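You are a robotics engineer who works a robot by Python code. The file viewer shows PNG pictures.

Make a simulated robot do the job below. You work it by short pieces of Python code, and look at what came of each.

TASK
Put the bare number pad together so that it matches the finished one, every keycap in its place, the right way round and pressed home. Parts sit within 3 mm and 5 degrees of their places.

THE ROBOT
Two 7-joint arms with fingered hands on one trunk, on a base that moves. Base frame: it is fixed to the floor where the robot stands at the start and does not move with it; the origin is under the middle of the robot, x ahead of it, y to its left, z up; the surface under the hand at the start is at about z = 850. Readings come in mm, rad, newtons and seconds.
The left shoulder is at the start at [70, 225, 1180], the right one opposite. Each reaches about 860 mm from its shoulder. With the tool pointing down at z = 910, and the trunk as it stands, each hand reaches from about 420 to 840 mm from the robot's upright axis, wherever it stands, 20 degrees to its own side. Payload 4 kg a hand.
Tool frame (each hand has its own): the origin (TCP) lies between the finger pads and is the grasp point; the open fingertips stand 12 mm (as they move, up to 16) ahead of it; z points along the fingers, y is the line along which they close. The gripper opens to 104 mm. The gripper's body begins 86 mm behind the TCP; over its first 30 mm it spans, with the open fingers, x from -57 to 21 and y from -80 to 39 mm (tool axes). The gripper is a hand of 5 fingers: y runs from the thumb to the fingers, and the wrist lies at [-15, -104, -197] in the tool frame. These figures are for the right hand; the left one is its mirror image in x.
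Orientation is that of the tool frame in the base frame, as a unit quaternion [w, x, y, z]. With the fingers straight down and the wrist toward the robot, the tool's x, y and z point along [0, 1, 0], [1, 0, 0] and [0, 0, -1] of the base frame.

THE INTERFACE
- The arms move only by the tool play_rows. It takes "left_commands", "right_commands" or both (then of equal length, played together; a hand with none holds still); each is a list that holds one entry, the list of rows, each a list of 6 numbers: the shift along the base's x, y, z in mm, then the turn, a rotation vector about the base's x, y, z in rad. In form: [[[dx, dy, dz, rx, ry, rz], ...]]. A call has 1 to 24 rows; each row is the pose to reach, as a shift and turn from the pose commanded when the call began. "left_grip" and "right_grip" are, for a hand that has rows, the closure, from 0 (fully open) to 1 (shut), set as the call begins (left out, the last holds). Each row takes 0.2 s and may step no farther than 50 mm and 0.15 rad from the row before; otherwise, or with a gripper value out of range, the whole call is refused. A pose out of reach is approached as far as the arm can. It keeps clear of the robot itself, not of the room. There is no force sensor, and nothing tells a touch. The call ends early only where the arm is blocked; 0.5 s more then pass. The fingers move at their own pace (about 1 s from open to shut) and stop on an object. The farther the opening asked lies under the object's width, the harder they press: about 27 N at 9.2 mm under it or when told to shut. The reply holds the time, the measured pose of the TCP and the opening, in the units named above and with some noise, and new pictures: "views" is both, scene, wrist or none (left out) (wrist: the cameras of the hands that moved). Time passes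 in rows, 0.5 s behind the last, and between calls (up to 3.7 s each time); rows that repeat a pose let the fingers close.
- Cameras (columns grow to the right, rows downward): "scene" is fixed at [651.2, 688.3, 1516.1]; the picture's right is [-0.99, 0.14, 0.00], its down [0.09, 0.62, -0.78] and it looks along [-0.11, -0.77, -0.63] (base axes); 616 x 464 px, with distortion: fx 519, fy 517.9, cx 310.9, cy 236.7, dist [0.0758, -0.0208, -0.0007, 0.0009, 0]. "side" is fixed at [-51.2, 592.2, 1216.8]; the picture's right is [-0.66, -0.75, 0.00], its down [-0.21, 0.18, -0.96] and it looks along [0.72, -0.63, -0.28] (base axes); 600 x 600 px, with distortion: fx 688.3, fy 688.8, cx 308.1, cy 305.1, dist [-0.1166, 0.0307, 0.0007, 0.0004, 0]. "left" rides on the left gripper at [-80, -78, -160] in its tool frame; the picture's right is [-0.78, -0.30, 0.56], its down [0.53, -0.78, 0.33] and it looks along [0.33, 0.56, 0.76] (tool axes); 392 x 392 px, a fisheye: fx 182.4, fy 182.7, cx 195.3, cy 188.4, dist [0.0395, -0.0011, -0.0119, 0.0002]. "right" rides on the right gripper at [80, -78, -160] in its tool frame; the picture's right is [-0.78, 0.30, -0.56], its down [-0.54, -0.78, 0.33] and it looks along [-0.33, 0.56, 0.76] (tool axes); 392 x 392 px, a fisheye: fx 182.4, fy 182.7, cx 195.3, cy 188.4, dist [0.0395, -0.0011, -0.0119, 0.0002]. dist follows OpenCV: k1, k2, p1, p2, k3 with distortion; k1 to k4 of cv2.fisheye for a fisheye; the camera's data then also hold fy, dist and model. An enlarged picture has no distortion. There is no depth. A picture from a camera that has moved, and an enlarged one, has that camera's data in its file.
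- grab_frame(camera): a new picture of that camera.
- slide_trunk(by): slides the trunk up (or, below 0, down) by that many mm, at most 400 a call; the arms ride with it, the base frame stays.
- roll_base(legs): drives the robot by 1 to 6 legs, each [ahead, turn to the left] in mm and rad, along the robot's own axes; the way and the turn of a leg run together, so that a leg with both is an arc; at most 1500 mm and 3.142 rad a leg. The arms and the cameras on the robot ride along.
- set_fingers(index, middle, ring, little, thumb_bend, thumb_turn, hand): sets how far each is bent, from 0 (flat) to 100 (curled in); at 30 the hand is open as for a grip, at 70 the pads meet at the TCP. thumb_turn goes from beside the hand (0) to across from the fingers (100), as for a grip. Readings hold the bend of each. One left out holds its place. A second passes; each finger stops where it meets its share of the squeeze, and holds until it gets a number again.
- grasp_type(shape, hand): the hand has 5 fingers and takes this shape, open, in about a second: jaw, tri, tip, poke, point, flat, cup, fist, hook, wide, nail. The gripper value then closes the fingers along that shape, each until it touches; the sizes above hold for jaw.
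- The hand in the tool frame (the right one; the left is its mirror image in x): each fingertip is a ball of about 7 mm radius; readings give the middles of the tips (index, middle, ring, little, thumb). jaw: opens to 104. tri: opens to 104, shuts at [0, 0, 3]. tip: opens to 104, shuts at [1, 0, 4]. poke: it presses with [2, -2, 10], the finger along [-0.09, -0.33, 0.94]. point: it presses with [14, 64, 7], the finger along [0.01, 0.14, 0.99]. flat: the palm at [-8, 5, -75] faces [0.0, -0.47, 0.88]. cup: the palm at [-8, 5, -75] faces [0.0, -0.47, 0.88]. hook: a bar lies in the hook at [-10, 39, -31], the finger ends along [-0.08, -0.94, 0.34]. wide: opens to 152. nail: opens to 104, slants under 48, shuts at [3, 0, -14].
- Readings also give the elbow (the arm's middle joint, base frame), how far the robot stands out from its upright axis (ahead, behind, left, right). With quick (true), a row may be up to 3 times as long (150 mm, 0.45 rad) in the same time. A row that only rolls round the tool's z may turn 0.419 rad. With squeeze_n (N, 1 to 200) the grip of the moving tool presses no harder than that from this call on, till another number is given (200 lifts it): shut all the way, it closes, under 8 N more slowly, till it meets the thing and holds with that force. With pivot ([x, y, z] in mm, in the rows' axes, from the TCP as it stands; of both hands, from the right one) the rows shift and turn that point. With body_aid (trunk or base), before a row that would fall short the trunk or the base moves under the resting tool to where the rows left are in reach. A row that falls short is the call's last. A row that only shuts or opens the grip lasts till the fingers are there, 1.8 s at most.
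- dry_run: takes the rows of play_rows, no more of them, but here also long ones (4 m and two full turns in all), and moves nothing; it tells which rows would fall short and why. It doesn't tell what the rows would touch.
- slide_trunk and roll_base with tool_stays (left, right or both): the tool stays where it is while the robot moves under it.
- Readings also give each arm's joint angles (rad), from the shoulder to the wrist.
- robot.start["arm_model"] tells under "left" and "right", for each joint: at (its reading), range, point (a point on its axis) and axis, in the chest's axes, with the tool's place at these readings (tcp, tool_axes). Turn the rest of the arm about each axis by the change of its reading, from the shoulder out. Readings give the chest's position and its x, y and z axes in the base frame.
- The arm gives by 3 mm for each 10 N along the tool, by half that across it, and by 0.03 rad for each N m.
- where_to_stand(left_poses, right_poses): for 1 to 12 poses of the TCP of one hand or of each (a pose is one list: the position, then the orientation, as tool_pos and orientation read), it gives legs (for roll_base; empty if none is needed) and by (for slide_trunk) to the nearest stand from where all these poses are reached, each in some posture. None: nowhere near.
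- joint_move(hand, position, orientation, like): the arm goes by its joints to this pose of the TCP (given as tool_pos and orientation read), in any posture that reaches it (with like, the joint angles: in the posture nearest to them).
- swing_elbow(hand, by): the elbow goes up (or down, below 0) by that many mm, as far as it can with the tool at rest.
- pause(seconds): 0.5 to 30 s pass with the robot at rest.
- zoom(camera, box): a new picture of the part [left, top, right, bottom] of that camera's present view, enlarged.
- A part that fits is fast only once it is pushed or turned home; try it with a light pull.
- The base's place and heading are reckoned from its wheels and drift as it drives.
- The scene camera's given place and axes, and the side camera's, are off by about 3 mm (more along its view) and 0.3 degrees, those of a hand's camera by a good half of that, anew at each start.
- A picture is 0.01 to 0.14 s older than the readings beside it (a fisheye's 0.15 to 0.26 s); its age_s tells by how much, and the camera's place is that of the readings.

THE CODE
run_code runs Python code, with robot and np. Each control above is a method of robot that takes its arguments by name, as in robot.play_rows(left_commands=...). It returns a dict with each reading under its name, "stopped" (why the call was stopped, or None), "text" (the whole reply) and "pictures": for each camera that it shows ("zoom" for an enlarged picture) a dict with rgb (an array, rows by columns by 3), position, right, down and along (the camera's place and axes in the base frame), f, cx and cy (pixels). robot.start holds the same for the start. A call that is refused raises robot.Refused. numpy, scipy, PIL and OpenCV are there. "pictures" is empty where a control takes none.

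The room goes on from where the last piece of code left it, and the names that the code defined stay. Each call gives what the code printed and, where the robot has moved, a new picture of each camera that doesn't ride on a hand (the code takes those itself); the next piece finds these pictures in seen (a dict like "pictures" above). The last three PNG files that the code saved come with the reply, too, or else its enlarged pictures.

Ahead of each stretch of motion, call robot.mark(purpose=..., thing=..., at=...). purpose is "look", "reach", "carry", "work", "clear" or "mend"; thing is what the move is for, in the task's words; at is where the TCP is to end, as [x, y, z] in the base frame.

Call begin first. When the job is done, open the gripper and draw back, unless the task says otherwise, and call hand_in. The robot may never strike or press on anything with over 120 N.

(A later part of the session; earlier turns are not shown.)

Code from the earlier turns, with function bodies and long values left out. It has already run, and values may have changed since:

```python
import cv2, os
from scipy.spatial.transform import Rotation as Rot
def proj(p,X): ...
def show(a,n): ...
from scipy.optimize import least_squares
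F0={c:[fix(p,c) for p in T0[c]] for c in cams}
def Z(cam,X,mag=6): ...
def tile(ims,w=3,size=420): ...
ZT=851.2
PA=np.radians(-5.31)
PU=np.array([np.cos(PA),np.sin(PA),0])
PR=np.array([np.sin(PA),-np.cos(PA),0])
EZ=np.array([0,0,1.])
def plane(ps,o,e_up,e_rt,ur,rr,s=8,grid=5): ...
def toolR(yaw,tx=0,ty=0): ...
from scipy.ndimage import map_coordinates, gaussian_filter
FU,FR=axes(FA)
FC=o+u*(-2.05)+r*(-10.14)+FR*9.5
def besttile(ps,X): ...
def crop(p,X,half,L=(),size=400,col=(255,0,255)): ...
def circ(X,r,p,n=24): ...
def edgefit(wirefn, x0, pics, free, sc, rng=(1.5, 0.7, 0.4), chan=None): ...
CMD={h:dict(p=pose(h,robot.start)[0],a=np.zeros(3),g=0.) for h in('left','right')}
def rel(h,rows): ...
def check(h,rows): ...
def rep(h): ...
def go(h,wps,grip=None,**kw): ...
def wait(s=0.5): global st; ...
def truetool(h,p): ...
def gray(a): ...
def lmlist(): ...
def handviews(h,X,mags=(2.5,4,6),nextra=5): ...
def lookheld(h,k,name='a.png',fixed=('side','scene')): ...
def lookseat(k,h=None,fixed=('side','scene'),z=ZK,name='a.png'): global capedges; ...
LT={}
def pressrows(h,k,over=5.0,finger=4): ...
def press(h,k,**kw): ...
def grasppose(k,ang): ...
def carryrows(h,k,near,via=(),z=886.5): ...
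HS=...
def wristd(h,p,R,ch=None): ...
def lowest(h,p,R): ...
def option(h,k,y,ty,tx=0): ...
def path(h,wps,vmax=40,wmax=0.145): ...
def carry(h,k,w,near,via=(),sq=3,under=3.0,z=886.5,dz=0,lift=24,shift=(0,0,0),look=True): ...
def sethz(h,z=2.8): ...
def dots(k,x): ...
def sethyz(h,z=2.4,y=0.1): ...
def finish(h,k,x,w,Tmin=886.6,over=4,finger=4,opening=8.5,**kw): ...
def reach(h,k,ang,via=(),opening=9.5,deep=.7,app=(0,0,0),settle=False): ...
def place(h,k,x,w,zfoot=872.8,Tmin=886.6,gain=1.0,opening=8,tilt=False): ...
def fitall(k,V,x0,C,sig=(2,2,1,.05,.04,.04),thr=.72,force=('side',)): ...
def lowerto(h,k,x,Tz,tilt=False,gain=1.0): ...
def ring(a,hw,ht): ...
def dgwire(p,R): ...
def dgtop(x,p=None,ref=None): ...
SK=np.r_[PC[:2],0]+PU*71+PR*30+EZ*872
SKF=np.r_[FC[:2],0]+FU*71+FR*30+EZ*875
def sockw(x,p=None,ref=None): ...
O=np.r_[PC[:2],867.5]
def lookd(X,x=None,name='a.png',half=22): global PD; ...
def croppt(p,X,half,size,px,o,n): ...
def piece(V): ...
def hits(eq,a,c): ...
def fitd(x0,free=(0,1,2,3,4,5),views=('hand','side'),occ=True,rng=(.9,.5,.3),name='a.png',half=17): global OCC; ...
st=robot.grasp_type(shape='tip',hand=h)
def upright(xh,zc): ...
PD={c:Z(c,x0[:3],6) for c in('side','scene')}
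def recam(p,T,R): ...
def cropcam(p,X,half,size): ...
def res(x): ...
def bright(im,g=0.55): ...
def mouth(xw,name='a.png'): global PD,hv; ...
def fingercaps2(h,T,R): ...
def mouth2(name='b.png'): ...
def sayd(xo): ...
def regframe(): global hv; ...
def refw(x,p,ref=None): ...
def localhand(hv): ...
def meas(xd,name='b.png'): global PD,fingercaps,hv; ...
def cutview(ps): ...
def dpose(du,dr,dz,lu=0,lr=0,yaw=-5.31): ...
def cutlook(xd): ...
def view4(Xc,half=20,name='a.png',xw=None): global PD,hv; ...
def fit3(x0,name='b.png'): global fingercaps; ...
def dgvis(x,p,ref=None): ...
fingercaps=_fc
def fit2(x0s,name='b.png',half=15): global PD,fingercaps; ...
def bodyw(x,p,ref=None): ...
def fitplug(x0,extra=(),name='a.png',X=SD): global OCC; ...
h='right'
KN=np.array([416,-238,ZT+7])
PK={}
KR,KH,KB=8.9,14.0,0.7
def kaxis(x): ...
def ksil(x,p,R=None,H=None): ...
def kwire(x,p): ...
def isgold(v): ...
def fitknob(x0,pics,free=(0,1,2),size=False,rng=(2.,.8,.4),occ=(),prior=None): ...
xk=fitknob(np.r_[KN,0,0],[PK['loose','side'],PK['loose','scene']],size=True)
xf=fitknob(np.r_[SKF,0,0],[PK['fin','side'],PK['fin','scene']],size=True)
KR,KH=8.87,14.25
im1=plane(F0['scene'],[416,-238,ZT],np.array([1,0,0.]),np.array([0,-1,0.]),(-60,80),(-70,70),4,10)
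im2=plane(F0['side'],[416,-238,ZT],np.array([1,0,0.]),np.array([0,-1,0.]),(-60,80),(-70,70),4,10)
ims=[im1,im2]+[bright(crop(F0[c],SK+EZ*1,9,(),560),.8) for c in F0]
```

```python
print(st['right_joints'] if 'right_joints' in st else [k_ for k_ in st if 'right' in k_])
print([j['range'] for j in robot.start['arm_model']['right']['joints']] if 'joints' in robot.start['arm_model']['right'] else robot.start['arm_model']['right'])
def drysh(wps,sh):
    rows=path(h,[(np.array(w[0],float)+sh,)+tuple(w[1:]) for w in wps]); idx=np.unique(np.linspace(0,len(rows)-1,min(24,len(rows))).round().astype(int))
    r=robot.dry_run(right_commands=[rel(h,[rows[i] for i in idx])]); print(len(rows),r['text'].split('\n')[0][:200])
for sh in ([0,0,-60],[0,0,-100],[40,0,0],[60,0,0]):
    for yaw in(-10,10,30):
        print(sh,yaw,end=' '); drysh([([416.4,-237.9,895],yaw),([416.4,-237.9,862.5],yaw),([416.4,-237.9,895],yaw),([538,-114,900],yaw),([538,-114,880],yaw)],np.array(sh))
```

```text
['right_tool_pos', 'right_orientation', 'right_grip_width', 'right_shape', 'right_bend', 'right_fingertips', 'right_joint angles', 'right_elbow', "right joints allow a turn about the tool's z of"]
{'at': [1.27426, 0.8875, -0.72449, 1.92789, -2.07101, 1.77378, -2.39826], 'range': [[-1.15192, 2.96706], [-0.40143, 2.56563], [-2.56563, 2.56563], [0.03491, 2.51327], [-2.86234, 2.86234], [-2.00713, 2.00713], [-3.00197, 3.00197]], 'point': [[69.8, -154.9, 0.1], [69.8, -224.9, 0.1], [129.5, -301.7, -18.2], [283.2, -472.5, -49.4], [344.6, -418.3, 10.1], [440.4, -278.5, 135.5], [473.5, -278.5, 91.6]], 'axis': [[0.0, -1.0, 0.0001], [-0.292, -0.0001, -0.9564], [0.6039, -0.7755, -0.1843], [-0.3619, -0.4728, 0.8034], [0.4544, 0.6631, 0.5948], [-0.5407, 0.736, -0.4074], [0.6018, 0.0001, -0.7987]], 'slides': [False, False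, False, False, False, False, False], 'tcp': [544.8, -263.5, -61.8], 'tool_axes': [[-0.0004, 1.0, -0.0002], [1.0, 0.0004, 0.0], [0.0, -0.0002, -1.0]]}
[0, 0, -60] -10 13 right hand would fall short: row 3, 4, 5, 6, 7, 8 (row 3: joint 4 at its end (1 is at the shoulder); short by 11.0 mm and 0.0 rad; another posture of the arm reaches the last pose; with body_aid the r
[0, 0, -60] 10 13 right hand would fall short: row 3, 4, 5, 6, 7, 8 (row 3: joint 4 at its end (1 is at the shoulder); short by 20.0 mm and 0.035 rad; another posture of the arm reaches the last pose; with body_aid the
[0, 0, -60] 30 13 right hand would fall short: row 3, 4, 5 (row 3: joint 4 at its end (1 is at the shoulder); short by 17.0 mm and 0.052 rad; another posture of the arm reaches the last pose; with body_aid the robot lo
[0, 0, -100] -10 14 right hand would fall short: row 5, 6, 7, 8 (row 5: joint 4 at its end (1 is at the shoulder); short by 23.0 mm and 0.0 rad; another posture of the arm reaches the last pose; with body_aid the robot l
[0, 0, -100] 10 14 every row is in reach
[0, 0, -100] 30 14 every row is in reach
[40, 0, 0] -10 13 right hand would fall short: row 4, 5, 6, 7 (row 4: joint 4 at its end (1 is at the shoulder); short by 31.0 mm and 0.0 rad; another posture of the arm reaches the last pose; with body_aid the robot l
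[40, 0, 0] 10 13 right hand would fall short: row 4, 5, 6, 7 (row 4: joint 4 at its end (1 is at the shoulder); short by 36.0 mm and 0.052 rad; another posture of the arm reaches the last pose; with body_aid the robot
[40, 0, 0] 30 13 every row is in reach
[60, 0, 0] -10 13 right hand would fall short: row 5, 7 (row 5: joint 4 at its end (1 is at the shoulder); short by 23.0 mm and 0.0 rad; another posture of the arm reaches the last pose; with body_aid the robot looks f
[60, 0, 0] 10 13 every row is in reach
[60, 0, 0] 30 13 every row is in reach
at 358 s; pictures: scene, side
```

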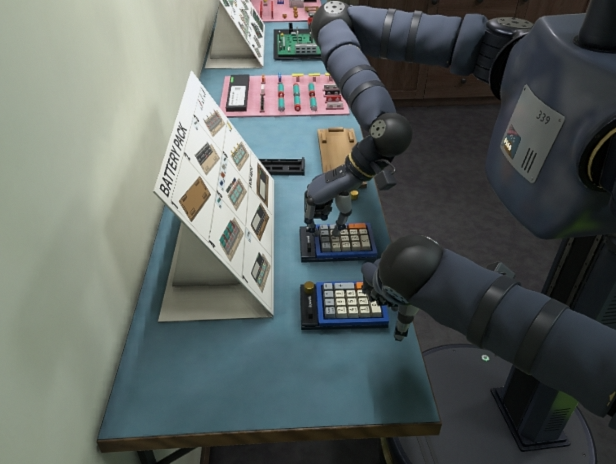

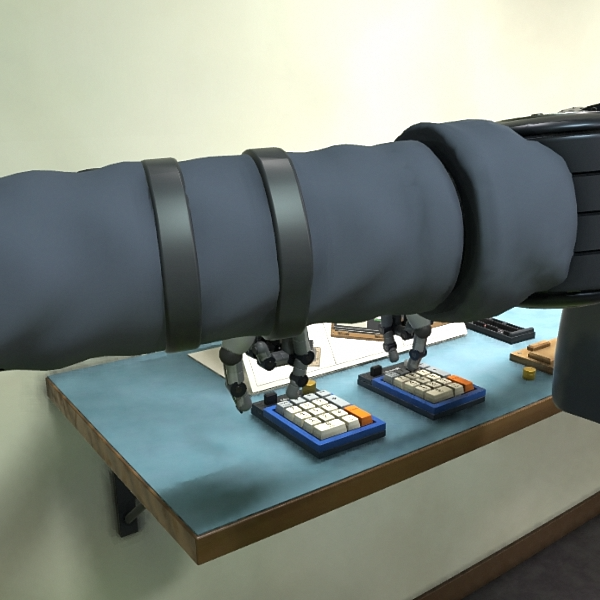

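```python
print(np.array(st['right_fingertips']),st['right_joint angles'],st['right_elbow'],st.get('chest'),[k_ for k_ in st if 'right' not in k_ and 'left' not in k_])
print(HS)
sh=np.array([0,0,-120])
for yaw in(10,30):
  for y2 in(-15,30,75,85):
    print(yaw,y2,end=' '); drysh([([416.4,-237.9,895],yaw),([416.4,-237.9,862.5],yaw),([416.4,-237.9,895],yaw),([490,-170,925],(30,0,42)),([538,-114,900],y2),([538,-114,880],y2)],sh)
show(tile([Z('scene',[440,-300,860],4)['rgb'],Z('side',[440,-280,860],5)['rgb']],2,650),'a.png')
```

```text
[[ -0.4  18.4   3.5]
 [ -9.1  -3.1 -48.4]
 [-24.8  -7.5 -56. ]
 [-36.6  -8.  -61.7]
 [  0.2 -19.3   3.2]] [1.646, 0.51, -1.906, 2.288, -2.334, 1.559, -1.14] [447.7, -369.3, 1175.5] None ['stopped', 'text', 't', 'robot x, y, heading', 'stands out', 'chest position', 'chest axes', 'pictures']
[[   1.   19.    4.    7.]
 [   3.   26.  -12.    8.]
 [   8.   34.  -35.    9.]
 [  13.   30.  -85.   11.]
 [  10.   33.  -60.    9.]
 [ -10.   33.  -30.    9.]
 [ -28.   30.  -38.    9.]
 [ -47.   26.  -48.    9.]
 [  -9.    8.  -25.    8.]
 [ -26.    4.  -33.    8.]
 [ -42.    0.  -40.    8.]
 [  -8.   30.  -88.   11.]
 [ -28.   28.  -90.   11.]
 [ -47.   26.  -92.   11.]
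 [ -47.   26.  -70.   10.]
 [   5.  -20. -118.   18.]
 [ -40.  -20. -118.   18.]
 [   0.  -20.    3.    8.]
 [   0.  -27.  -15.    9.]
 [   0.  -35.  -50.   12.]
 [   0.  -35.  -85.   18.]
 [ -15.  -65. -145.   40.]
 [ -15. -104. -197.   48.]
 [  85.  -87. -172.   26.]
 [  13.   33.  -70.   10.]
 [  -8.   35.  -70.   10.]
 [ -28.   31.  -72.   10.]
 [ -46.   22.  -72.   10.]
 [ -10.   34.  -26.    9.]
 [ -28.   30.  -30.    9.]
 [ -44.   20.  -38.    9.]
 [ -40.    0.  -38.    8.]
 [ -15.    5. -100.   16.]
 [  10.    5.  -98.   14.]
 [ -42.    0.  -98.   15.]]
10 -15 23 right hand would fall short: row 5, 6, 7, 8, 14 (row 5: joint 4, 5 at its end (1 is at the shoulder); short by 34.0 mm and 0.052 rad; another posture of the arm reaches the last pose; with body_aid th
10 30 21 right hand would fall short: row 5, 6, 7, 8, 14, 15 (row 5: joint 4, 5 at its end (1 is at the shoulder); short by 34.0 mm and 0.052 rad; another posture of the arm reaches the last pose; with body_ai
10 75 23 right hand would fall short: row 5, 6, 7, 8, 14, 15, 16, 17, 18, 19, 20, 21, 22, 23 (row 5: joint 4, 5 at its end (1 is at the shoulder); short by 34.0 mm and 0.052 rad; another posture of the arm rea
10 85 24 right hand would fall short: row 5, 6, 7, 8, 14, 15, 16, 17, 18, 19, 20, 21, 22, 23, 24 (row 5: joint 4, 5 at its end (1 is at the shoulder); short by 34.0 mm and 0.052 rad; another posture of the arm
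30 -15 23 right hand would fall short: row 13, 14 (row 13: joint 7 at its end (1 is at the shoulder); short by 8.0 mm and 0.07 rad; another posture of the arm reaches the last pose; with body_aid the robot look
30 30 21 right hand would fall short: row 13, 14, 15 (row 13: joint 7 at its end (1 is at the shoulder); short by 8.0 mm and 0.07 rad; another posture of the arm reaches the last pose; with body_aid the robot 
30 75 23 right hand would fall short: row 13, 14, 15, 16, 17, 18, 19, 20, 21, 22, 23 (row 13: joint 7 at its end (1 is at the shoulder); short by 8.0 mm and 0.07 rad; another posture of the arm reaches the las
30 85 24 right hand would fall short: row 13, 14, 15, 16, 17, 18, 19, 20, 21, 22, 23, 24 (row 13: joint 7 at its end (1 is at the shoulder); short by 8.0 mm and 0.07 rad; another posture of the arm reaches the
at 358 s; pictures: scene, side, a.png
```

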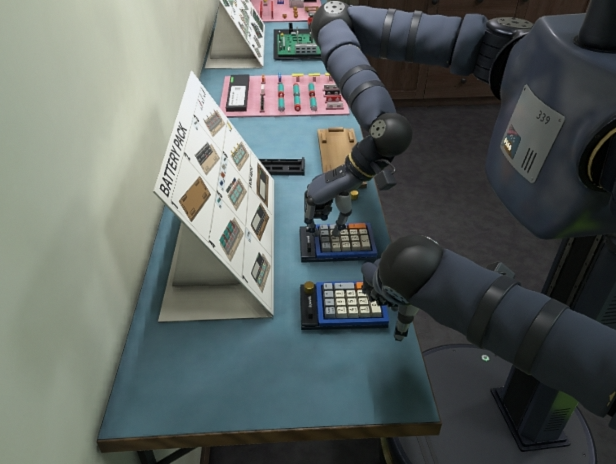

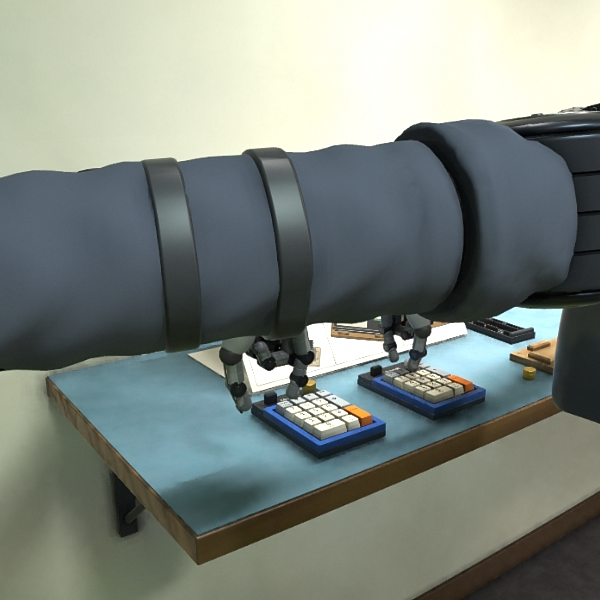

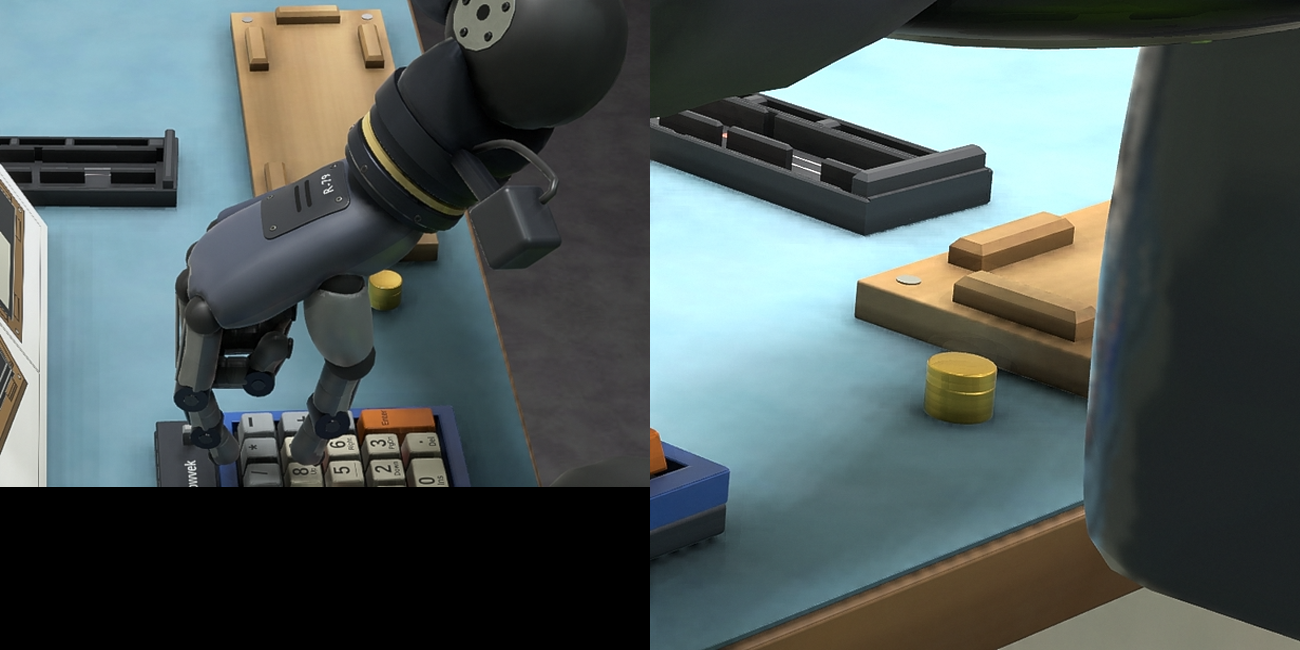

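```python
CS=PK['loose','side']['position']
def graz(P,a): 
    v=CS-np.array(P); return np.degrees(np.arcsin(toolR(*a).apply(EZ)@v/np.linalg.norm(v)))
for sh in ([80,0,0],[110,0,0]):
  for yaw in(0,15,30):
    print(sh,yaw,end=' '); drysh([([416.4,-237.9,890],yaw),([416.4,-237.9,862.5],yaw),([416.4,-237.9,895],yaw)],np.array(sh))
sh=np.array([80,0,0])
for P in ([470,-190,915],[500,-150,925]):
  for a in ((15,0,42),(30,0,42),(0,0,45),(15,10,42)):
    print(P,a,'graz %.0f'%graz(P,a),end=' '); drysh([([416.4,-237.9,890],15),(P,a)],sh)
for y2 in(-45,-15,30,60,85):
    print(y2,end=' '); drysh([([500,-150,925],(15,0,30)),([538,-114,900],y2),([538,-114,880],y2)],sh)
```

```text
[80, 0, 0] 0 7 every row is in reach
[80, 0, 0] 15 7 every row is in reach
[80, 0, 0] 30 7 every row is in reach
[110, 0, 0] 0 7 every row is in reach
[110, 0, 0] 15 7 every row is in reach
[110, 0, 0] 30 7 every row is in reach
[470, -190, 915] (15, 0, 42) graz 22 11 every row is in reach
[470, -190, 915] (30, 0, 42) graz 24 11 every row is in reach
[470, -190, 915] (0, 0, 45) graz 20 11 every row is in reach
[470, -190, 915] (15, 10, 42) graz 25 11 every row is in reach
[500, -150, 925] (15, 0, 42) graz 22 11 every row is in reach
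[500, -150, 925] (30, 0, 42) graz 24 11 every row is in reach
[500, -150, 925] (0, 0, 45) graz 19 11 every row is in reach
[500, -150, 925] (15, 10, 42) graz 25 11 every row is in reach
-45 15 every row is in reach
-15 12 every row is in reach
30 11 every row is in reach
60 13 right hand would fall short: row 11, 12, 13 (row 11: joint 7 at its end (1 is at the shoulder); short by 8.0 mm and 0.122 rad; another posture of the arm reaches the last pose; with body_aid the robot
85 16 right hand would fall short: row 10, 11, 12, 13, 14, 15, 16 (row 10: joint 7 at its end (1 is at the shoulder); short by 7.0 mm and 0.157 rad; another posture of the arm reaches the last pose; with bo
at 358 s; pictures: scene, side
```

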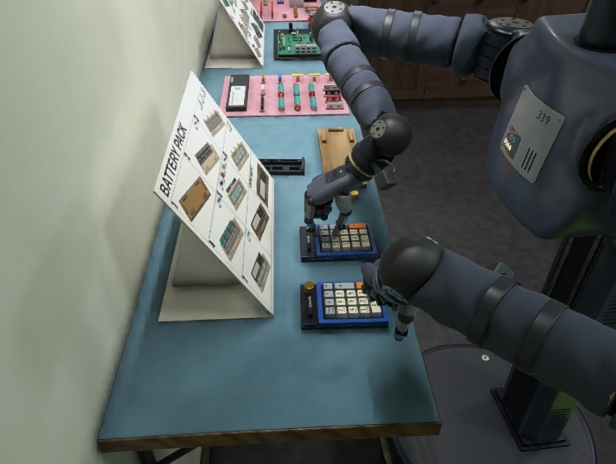

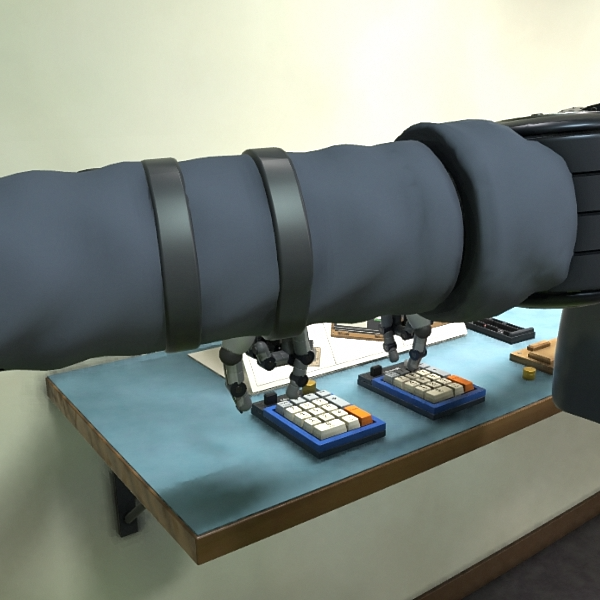

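```python
import types
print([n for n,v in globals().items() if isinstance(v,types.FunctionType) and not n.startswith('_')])
print(st['left_elbow'],st['left_joint angles'],st['chest position'],st['robot x, y, heading'],st['stands out'])
```

```text
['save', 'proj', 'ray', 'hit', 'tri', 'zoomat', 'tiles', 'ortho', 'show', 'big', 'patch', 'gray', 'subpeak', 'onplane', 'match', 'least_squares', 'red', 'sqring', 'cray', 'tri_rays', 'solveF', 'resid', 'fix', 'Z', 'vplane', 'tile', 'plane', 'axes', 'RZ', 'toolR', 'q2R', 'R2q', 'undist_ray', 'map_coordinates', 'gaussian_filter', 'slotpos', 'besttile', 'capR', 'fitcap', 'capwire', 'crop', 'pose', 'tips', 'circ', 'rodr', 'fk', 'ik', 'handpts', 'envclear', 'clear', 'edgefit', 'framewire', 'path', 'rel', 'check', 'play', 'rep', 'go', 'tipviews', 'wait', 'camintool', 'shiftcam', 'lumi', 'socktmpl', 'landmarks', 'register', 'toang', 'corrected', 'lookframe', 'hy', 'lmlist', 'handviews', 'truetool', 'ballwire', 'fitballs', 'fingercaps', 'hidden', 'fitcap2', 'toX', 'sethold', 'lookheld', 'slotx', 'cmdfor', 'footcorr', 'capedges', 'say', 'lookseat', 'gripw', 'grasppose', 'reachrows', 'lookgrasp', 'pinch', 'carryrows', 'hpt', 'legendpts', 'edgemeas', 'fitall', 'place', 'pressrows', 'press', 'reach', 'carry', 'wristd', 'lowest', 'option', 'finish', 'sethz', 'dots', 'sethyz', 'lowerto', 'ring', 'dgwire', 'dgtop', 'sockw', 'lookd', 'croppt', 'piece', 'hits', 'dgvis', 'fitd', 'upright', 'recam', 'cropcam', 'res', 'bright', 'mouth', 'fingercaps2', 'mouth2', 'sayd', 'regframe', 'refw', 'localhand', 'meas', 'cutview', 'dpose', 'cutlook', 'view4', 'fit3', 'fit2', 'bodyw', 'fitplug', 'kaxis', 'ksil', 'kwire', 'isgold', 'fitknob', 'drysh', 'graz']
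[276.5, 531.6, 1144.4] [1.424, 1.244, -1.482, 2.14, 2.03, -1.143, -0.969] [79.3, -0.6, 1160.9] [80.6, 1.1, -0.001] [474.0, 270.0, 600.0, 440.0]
at 358 s; pictures: none, as the robot has not moved
```

```python
def segd(a,b,c,d):
    s=np.linspace(0,1,200)[:,None]; A=a+(b-a)*s; B=c+(d-c)*s; return np.linalg.norm(A[:,None]-B[None],axis=2).min()
E=np.array(st['left_elbow']); W=CMD['left']['p']+CMD['left']['R'].apply([15,-104,-197]); S=np.array([150,225,1161.])
for d in ([0,0,0],[-80,0,0],[-80,0,60],[-80,0,100]):
    d=np.array(d)
    print(d,[(round(segd(CS,np.array(X),E+d,W+d)),round(segd(CS,np.array(X),E+d,S+d*[1,1,0]))) for X in([538,-114,875],[538,-114,900],[490,-160,915],[416,-238,860],[544,-57,880])])
```

```text
[0 0 0] [(215, 70), (215, 61), (232, 61), (257, 88), (204, 70)]
[-80   0   0] [(153, 38), (153, 32), (167, 31), (187, 53), (143, 38)]
[-80   0  60] [(164, 66), (162, 60), (174, 56), (193, 71), (157, 68)]
[-80   0 100] [(181, 84), (179, 77), (188, 71), (206, 82), (175, 88)]
at 358 s; pictures: none, as the robot has not moved
```

```python
for dz in(100,140):
  sh=np.array([0,0,-dz]); pk=[([470,-160,905],15),([416.4,-237.9,885],28),([416.4,-237.9,862.5],28),([416.4,-237.9,880],28)]
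  print('pick',dz,end=' '); drysh(pk,sh)
  for P in ([500,-170,920],[520,-150,935]):
    for a in ((15,0,38),(0,0,42),(0,15,38),(10,20,35)):
      print(P,a,'graz %.0f'%graz(P,a),end=' '); drysh(pk[:2]+[(P,a)],sh)
  for y2 in(-60,-45,30,45,60):
    print(y2,end=' '); drysh([([500,-150,925],(10,0,10)),([538,-114,900],y2),([538,-114,880],y2)],sh)
```

```text
pick 100 9 every row is in reach
[500, -170, 920] (15, 0, 38) graz 18 12 every row is in reach
[500, -170, 920] (0, 0, 42) graz 17 14 every row is in reach
[500, -170, 920] (0, 15, 38) graz 21 13 every row is in reach
[500, -170, 920] (10, 20, 35) graz 22 13 every row is in reach
[520, -150, 935] (15, 0, 38) graz 18 12 every row is in reach
[520, -150, 935] (0, 0, 42) graz 17 14 every row is in reach
[520, -150, 935] (0, 15, 38) graz 21 13 every row is in reach
[520, -150, 935] (10, 20, 35) graz 23 13 every row is in reach
-60 13 every row is in reach
-45 11 every row is in reach
30 7 every row is in reach
45 9 every row is in reach
60 11 every row is in reach
pick 140 10 right hand would fall short: row 5 (row 5: joint 5 at its end (1 is at the shoulder); short by 18.0 mm and 0.035 rad; another posture of the arm reaches the last pose; with body_aid the robot looks fo
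[500, -170, 920] (15, 0, 38) graz 18 13 right hand would fall short: row 5 (row 5: joint 5 at its end (1 is at the shoulder); short by 18.0 mm and 0.035 rad; another posture of the arm reaches the last pose; with body_aid the robot looks fo
[500, -170, 920] (0, 0, 42) graz 17 15 right hand would fall short: row 5 (row 5: joint 5 at its end (1 is at the shoulder); short by 18.0 mm and 0.035 rad; another posture of the arm reaches the last pose; with body_aid the robot looks fo
[500, -170, 920] (0, 15, 38) graz 21 14 right hand would fall short: row 5 (row 5: joint 5 at its end (1 is at the shoulder); short by 18.0 mm and 0.035 rad; another posture of the arm reaches the last pose; with body_aid the robot looks fo
[500, -170, 920] (10, 20, 35) graz 22 14 right hand would fall short: row 5 (row 5: joint 5 at its end (1 is at the shoulder); short by 18.0 mm and 0.035 rad; another posture of the arm reaches the last pose; with body_aid the robot looks fo
[520, -150, 935] (15, 0, 38) graz 18 13 right hand would fall short: row 5 (row 5: joint 5 at its end (1 is at the shoulder); short by 18.0 mm and 0.035 rad; another posture of the arm reaches the last pose; with body_aid the robot looks fo
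[520, -150, 935] (0, 0, 42) graz 17 15 right hand would fall short: row 5 (row 5: joint 5 at its end (1 is at the shoulder); short by 18.0 mm and 0.035 rad; another posture of the arm reaches the last pose; with body_aid the robot looks fo
[520, -150, 935] (0, 15, 38) graz 21 14 right hand would fall short: row 5 (row 5: joint 5 at its end (1 is at the shoulder); short by 18.0 mm and 0.035 rad; another posture of the arm reaches the last pose; with body_aid the robot looks fo
[520, -150, 935] (10, 20, 35) graz 23 14 right hand would fall short: row 5 (row 5: joint 5 at its end (1 is at the shoulder); short by 18.0 mm and 0.035 rad; another posture of the arm reaches the last pose; with body_aid the robot looks fo
-60 14 every row is in reach
-45 12 every row is in reach
30 8 every row is in reach
45 10 every row is in reach
60 12 every row is in reach
at 358 s; pictures: scene, side
```

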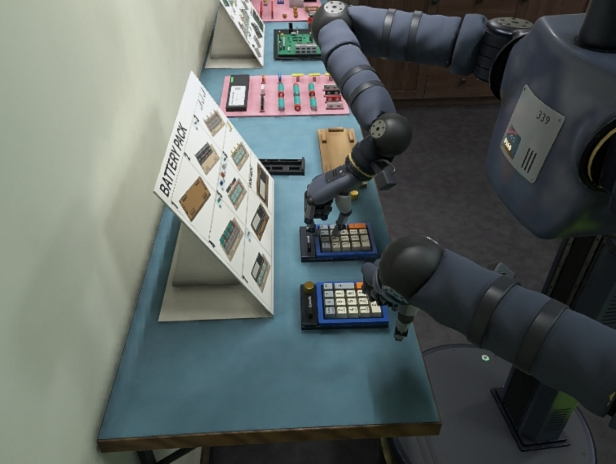

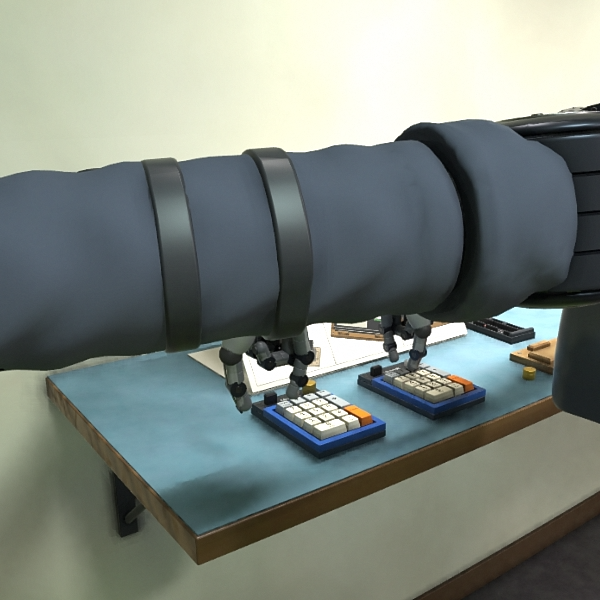

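```python
robot.mark(purpose='reach',thing='knob',at=[416,-238,863])
st=robot.slide_trunk(by=100)
for hh in('left','right'):
    CMD[hh]['p']=CMD[hh]['p']+EZ*100; rep(hh)
print(st['chest position'],st['stopped'])
wps=[([470,-160,935],15),([416.4-.6,-237.9-.5,880],28)]
check(h,path(h,wps+[([415.8,-238.4,862.5],28)]))
PP={c:Z(c,SK+EZ*1,9) for c in('side','scene')}
def postw(x,p,ref=None):
    # x: centre x,y, base z, yaw, half width, shoulder height, chamfer in, chamfer up
    u,r=np.array([np.cos(x[3]),np.sin(x[3]),0]),np.array([np.sin(x[3]),-np.cos(x[3]),0]); c=x[:3]; rf=x if ref is None else ref
    S=[(1,1),(1,-1),(-1,-1),(-1,1)]
    B=[c+(a*u+b*r)*x[4] for a,b in S]; M=[q+EZ*x[5] for q in B]; T=[c+(a*u+b*r)*(x[4]-x[6])+EZ*(x[5]+x[7]) for a,b in S]
    v=p['position']-rf[:3]; vis=[((S[i][0]+S[(i+1)%4][0])*PU+(S[i][1]+S[(i+1)%4][1])*PR)@v>0.08*np.linalg.norm(v) for i in range(4)]; L=[]
    for i in range(4):
        j=(i+1)%4
        if vis[i]: L+=[(M[i],M[j])]
        else: L+=[(T[i],T[j])]
        if vis[i] or vis[i-1]: L+=[(B[i]+EZ*1.5,M[i])]
    return L
xp0=np.r_[SK[:2],867.5,PA,2.5,7.3,.8,.8]
xp,n,e=edgefit(postw,xp0,[PP['side'],PP['scene']],(0,1,4,5,7),np.array([1,1,1,1,1]),rng=(1.,.5,.3)); print(xp.round(2),n,e,(xp[:3]-O)@PU,(xp[:3]-O)@PR,'fin',(xf[:2]-FC[:2])@FU[:2],(xf[:2]-FC[:2])@FR[:2])
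show(tile([crop(PP[c],xp[:3]+EZ*4,8,postw(xp,PP[c]),600) for c in PP],2,600),'a.png')
```

```text
left t 360.3 [ 449.9  201.3 1039.8] err [-0.1  1.3 -0.2] [-0.45  0.15  0.36] w 38.3 idx [ 0.4 27.   4.6] th [ -0.3 -27.3   2.9]
right t 360.3 [509.5 -72.  993.9] err [ 0.4  1.1 -1. ] [-0.09  0.08  0.42] w 20.7 idx [-0.4 18.4  3.5] th [  0.2 -19.3   3.2]
[80.3, 0.5, 1261.1] None
rows 7 sign 124 wall 302 every row is in reach
[ 5.3853e+02 -1.1432e+02  8.6750e+02 -9.0000e-02  2.5500e+00  7.4500e+00
  8.0000e-01  1.2400e+00] 26 0.03 70.78767869661047 29.95521176590075 fin 70.72368278713265 30.00705821215204
at 360 s; pictures: scene, side, a.png
```

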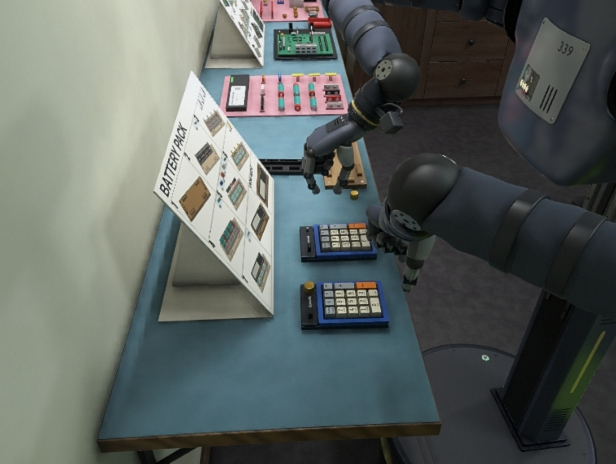

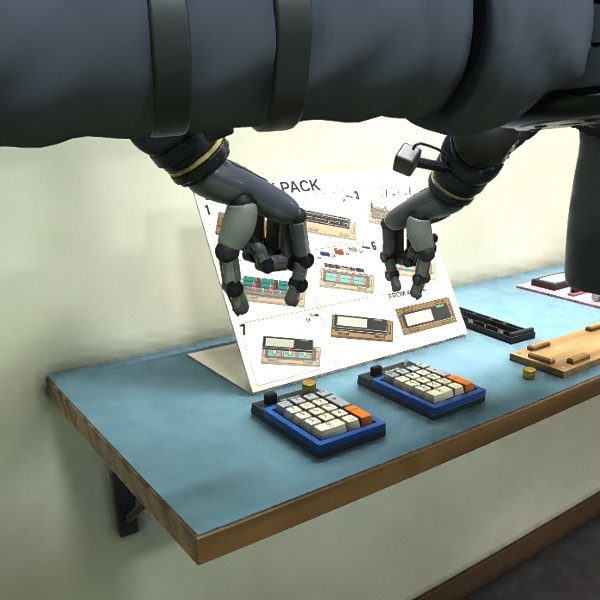

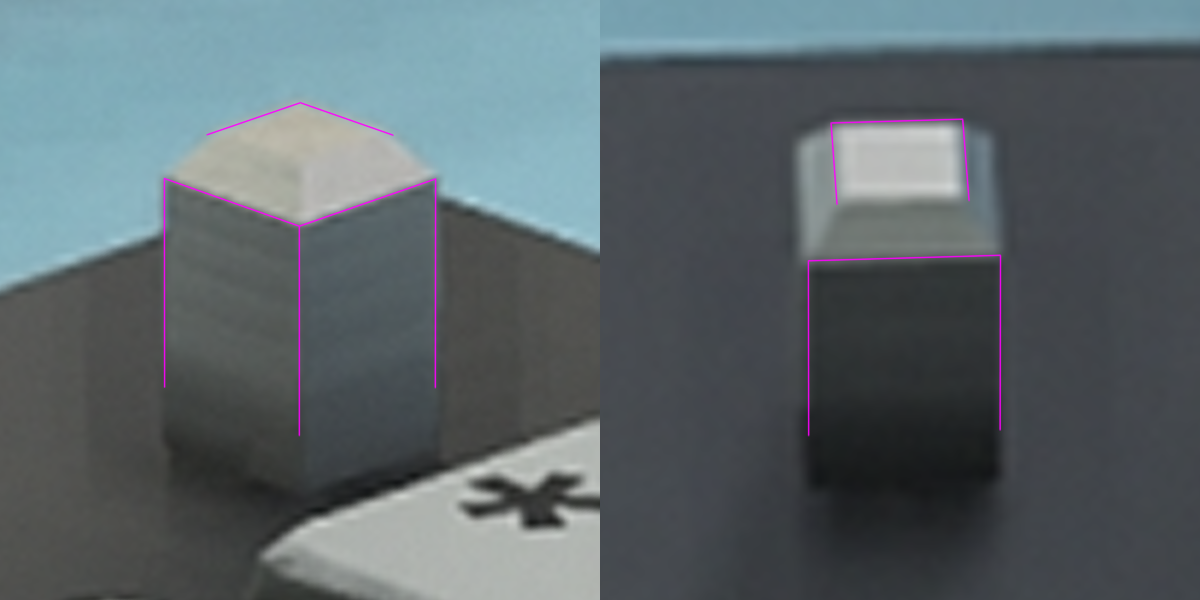

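```python
SP=np.r_[xp[:2],867.5]
xk=fitknob(xk,[Z(c,xk[:3],8) for c in('side','scene')])
go(h,wps,grip=32); wait()
def lookknob(X,x0,name='a.png',free=(0,1,2),half=20,usehand=True,rng=(2.,.8,.4),extra=None):
    global PD
    V=handviews(h,X); T,R=truetool(h,V[2]); LT[h]=(T,R)
    PD={'hand':V[2],'side':Z('side',X,7),'scene':Z('scene',X,7)}
    print('true TCP',T.round(2),'off',(T-CMD[h]['p']).round(2),'rot',np.degrees((R*CMD[h]['R'].inv()).as_rotvec()).round(2))
    ft=np.array(st[h+'_fingertips']); B=[R.apply(ft[i])+T for i in(0,4)]
    x=fitknob(x0,[PD[c] for c in PD if usehand or c!='hand'],free=free,occ=[(b,r+.8) for b,r in fingercaps(h,T,R)],rng=rng)
    print('in tool',R.inv().apply(x[:3]-T).round(2),'axis',R.inv().apply(kaxis(x)).round(3),'balls',ft[[0,4]].tolist())
    ims=[crop(p,X,half,(),500) for p in PD.values()]+[crop(p,X,half,circ(B[0],6.6,p)+circ(B[1],7.8,p)+kwire(x,p)+(extra(p) if extra else []),500) for p in PD.values()]
    show(tile(ims,3,500),name); return x,T,R
x,T,R=lookknob(xk[:3]+EZ*7,xk,half=26)
```

```text
knob [ 416.26 -237.8   858.2 ] lean [0. 0.] R,H [ 8.87 14.25] n [66 66] med 0.037
right t 362.1 [ 416.5 -237.4  879.6] err [ 0.7  1.  -0.4] [ 0.35 -0.08  0.25] w 28.5 idx [-0.3 23.4  3.7] th [ -0.2 -23.7   2.8]
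Traceback (most recent call last):
  File "code200", line 6, in lookknob
    V=handviews(h,X); T,R=truetool(h,V[2]); LT[h]=(T,R)
  File "code48", line 24, in handviews
    d=register(ps[1:]+ex); return [shiftcam(p,d) for p in ps]
  File "code35", line 24, in register
    lm=landmarks(ps,skip); p=ps if isinstance(ps,dict) else ps[0]
  File "code35", line 19, in landmarks
    im=f(plane(p,X,U,Rr,(-hu,hu+1e-6),(-hr,hr+1e-6),TS,0))
TypeError: 'numpy.ndarray' object is not callable
at 363 s; pictures: scene, side, 1952_zoom.png, 1953_zoom.png, 1954_zoom.png
```

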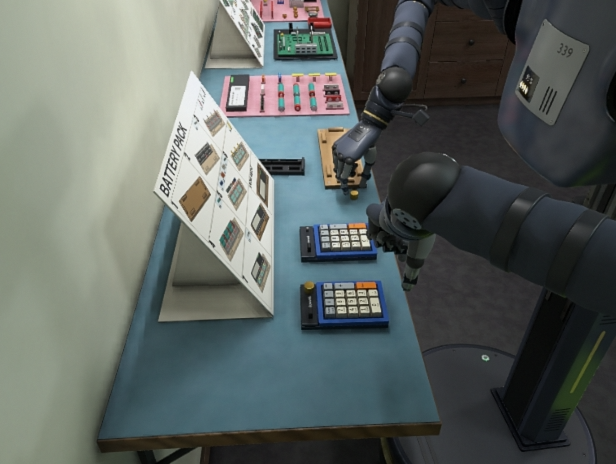

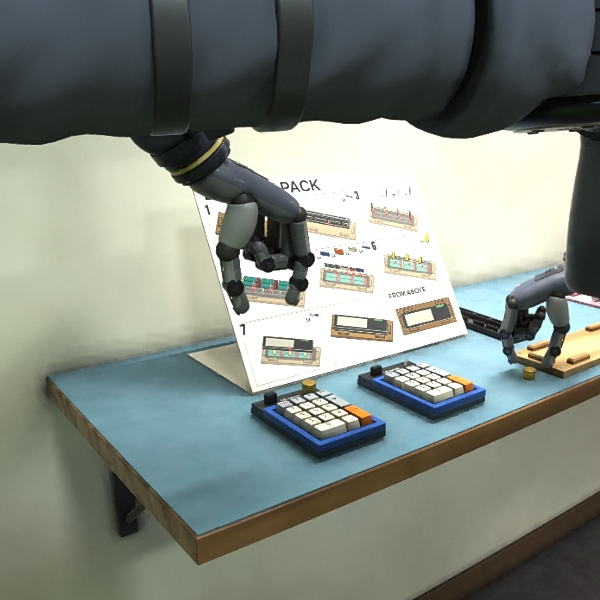

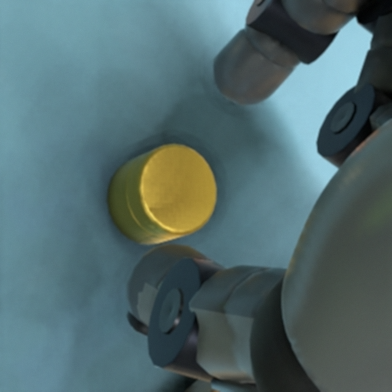

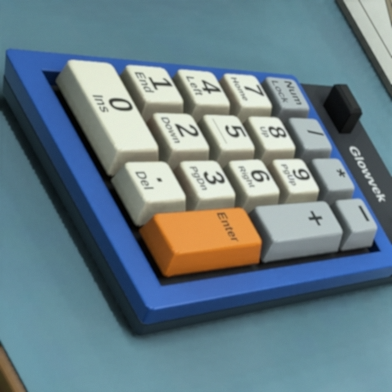

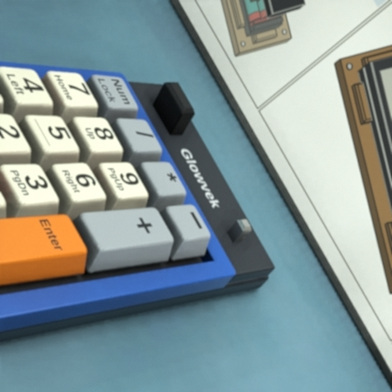

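```python
import linecache,re,dis
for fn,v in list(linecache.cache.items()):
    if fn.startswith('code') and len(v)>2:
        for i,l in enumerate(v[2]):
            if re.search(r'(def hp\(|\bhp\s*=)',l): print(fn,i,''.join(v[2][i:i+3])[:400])
def gl(co):
    s={i.argval for i in dis.get_instructions(co) if i.opname=='LOAD_GLOBAL'}
    for c in co.co_consts:
        if hasattr(c,'co_code'): s|=gl(c)
    return s
mine={'n','e','E','W','S','d','P','a','sh','pk','T','R','xf','xp','xp0','PP','CS','PK','SP','KN','KR','KH','KB','im','im1','im2','top','ps','dz','yaw','y2','hh','wps','nm','X','c','p','x_','xk','ims','hp','l','v','i','fn'}
for n_,f_ in list(globals().items()):
    if isinstance(f_,types.FunctionType) and f_.__code__.co_filename.startswith('code'):
        u_=gl(f_.__code__)&mine
        if u_: print(n_,u_,end='; ')
```

```text
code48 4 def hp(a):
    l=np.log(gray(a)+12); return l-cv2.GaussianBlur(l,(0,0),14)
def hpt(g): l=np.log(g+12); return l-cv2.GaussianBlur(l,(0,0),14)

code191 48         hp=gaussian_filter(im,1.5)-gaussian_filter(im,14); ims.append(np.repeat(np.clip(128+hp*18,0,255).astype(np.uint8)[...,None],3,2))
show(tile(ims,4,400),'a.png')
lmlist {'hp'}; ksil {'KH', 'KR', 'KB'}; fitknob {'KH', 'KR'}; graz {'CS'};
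at 363 s; pictures: none, as the robot has not moved
```

```python
def hp(a):
    l=np.log(gray(a)+12); return l-cv2.GaussianBlur(l,(0,0),14)
x,T,R=lookknob(xk[:3]+EZ*7,xk,half=26)
show(tile([bright(crop(PD[c],xk[:3],11,(),500),.8) for c in PD],3,500),'b.png')
```

```text
reg n 11 [ 1.96 -2.06 -0.19] [-0.06 -0.02  0.05] rms 0.02
true TCP [ 416.95 -237.44  881.05] off [1.15 0.96 1.05] rot [ 0.3  -0.21 -0.14]
knob [ 416.24 -237.62  858.27] lean [0. 0.] R,H [ 8.87 14.25] n [49 66 66] med 0.074
in tool [ 0.11 -0.85 22.77] axis [ 0.003  0.006 -1.   ] balls [[-0.3, 23.4, 3.7], [-0.2, -23.7, 2.8]]
at 363 s; pictures: a.png, b.png
```

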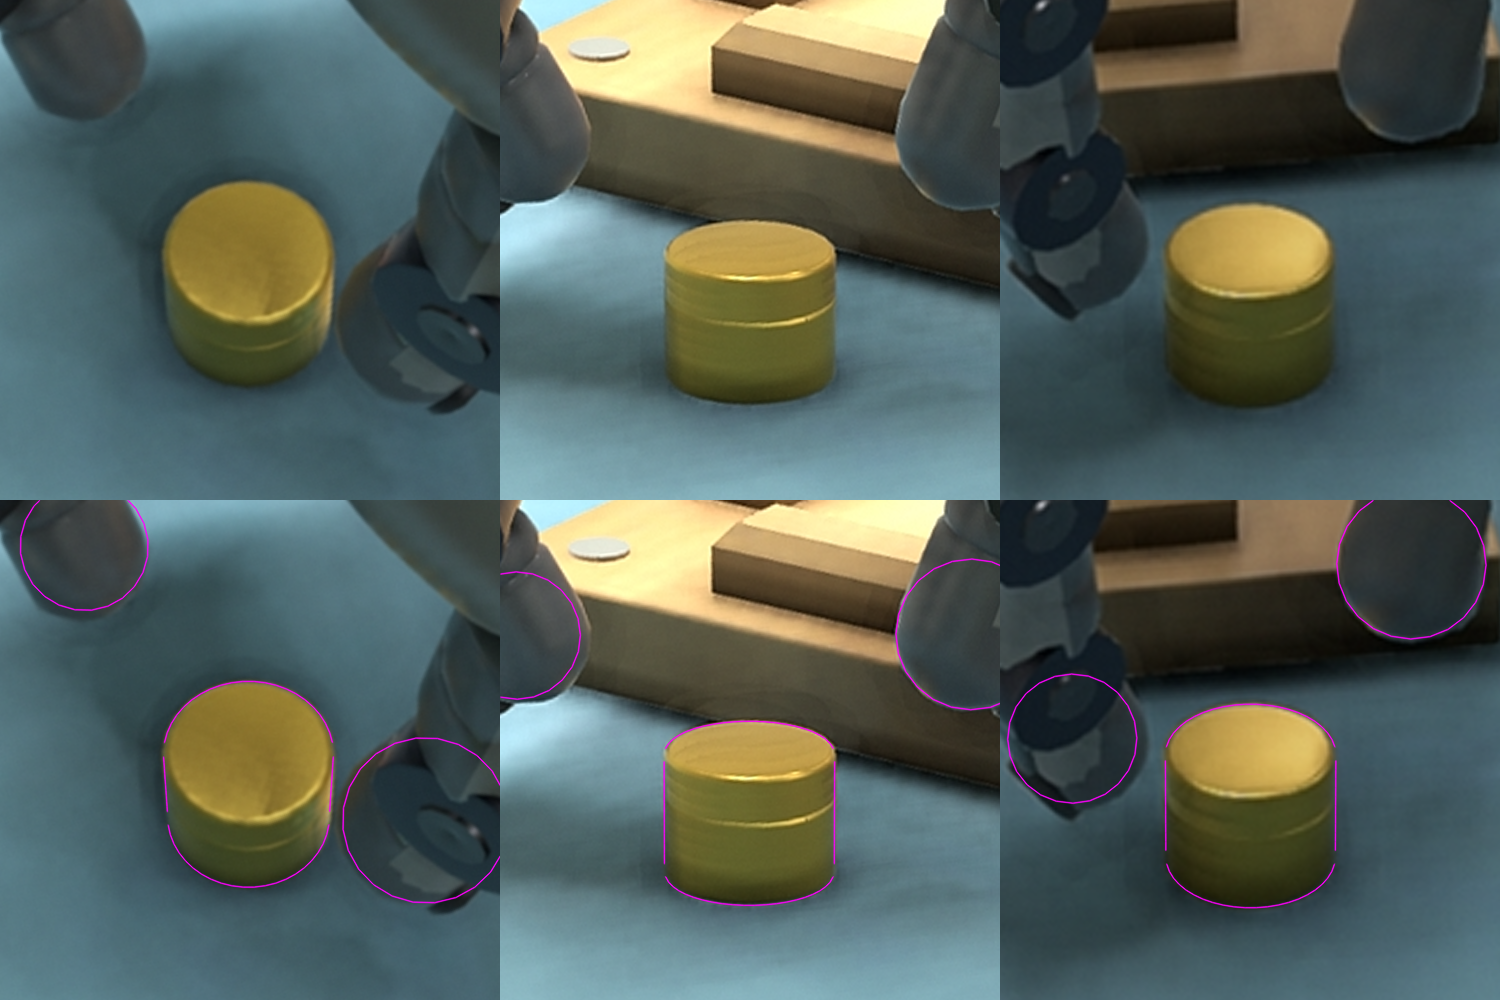

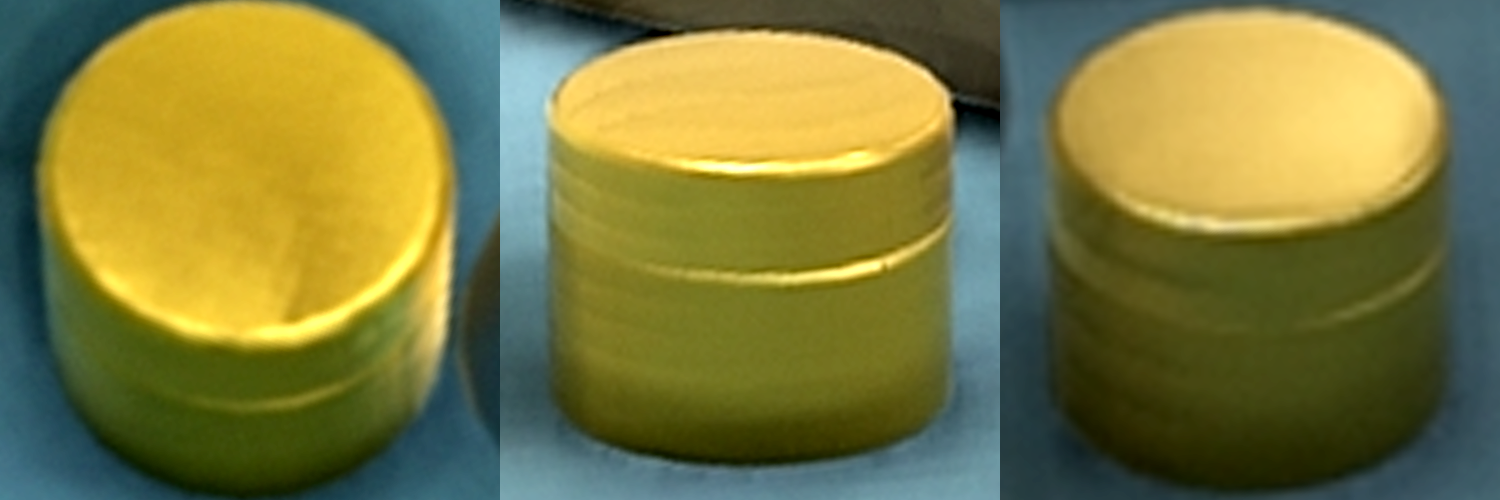

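```python
off=T-CMD[h]['p']
Tt=np.r_[xk[:2]*.5+x[:2]*.5,864.3]-R.apply([0,-.4,0]); pg=Tt-off; print(pg)
go(h,[(pg+EZ*6,None,12),(pg,None,6)],grip=26)
go(h,[(pg,None)],grip=14.5,squeeze_n=4); wait()
x,T,R=lookknob(xk[:3],xk,half=22,free=(0,1,2,3,4))
```

```text
[ 415.45281186 -238.47985594  863.25384292]
right t 363.4 [ 416.4 -237.8  863.5] err [0.9 0.7 0.2] [0.37 0.18 0.25] w 25.2 idx [-0.1 19.8  4.5] th [  0.2 -20.    2.8]
right t 364.3 [ 415.3 -236.9  862.7] err [-0.2  1.6 -0.6] [0.28 0.24 0.15] w 18.2 idx [ 0.1 15.2  3.4] th [ -0.8 -14.9   3.6]
reg n 12 [ 0.69 -1.5  -0.97] [ 0.08  0.1  -0.05] rms 0.02
true TCP [ 416.13 -237.32  864.71] off [0.68 1.16 1.45] rot [ 0.31 -0.18 -0.22]
knob [ 417.11 -237.64  858.81] lean [0.1 0.1] R,H [ 8.87 14.25] n [37 47 42] med 0.072
in tool [-0.76  0.69  5.9 ] axis [ 0.001  0.006 -1.   ] balls [[0.1, 15.2, 3.4], [-0.8, -14.9, 3.6]]
at 365 s; pictures: scene, side, a.png
```

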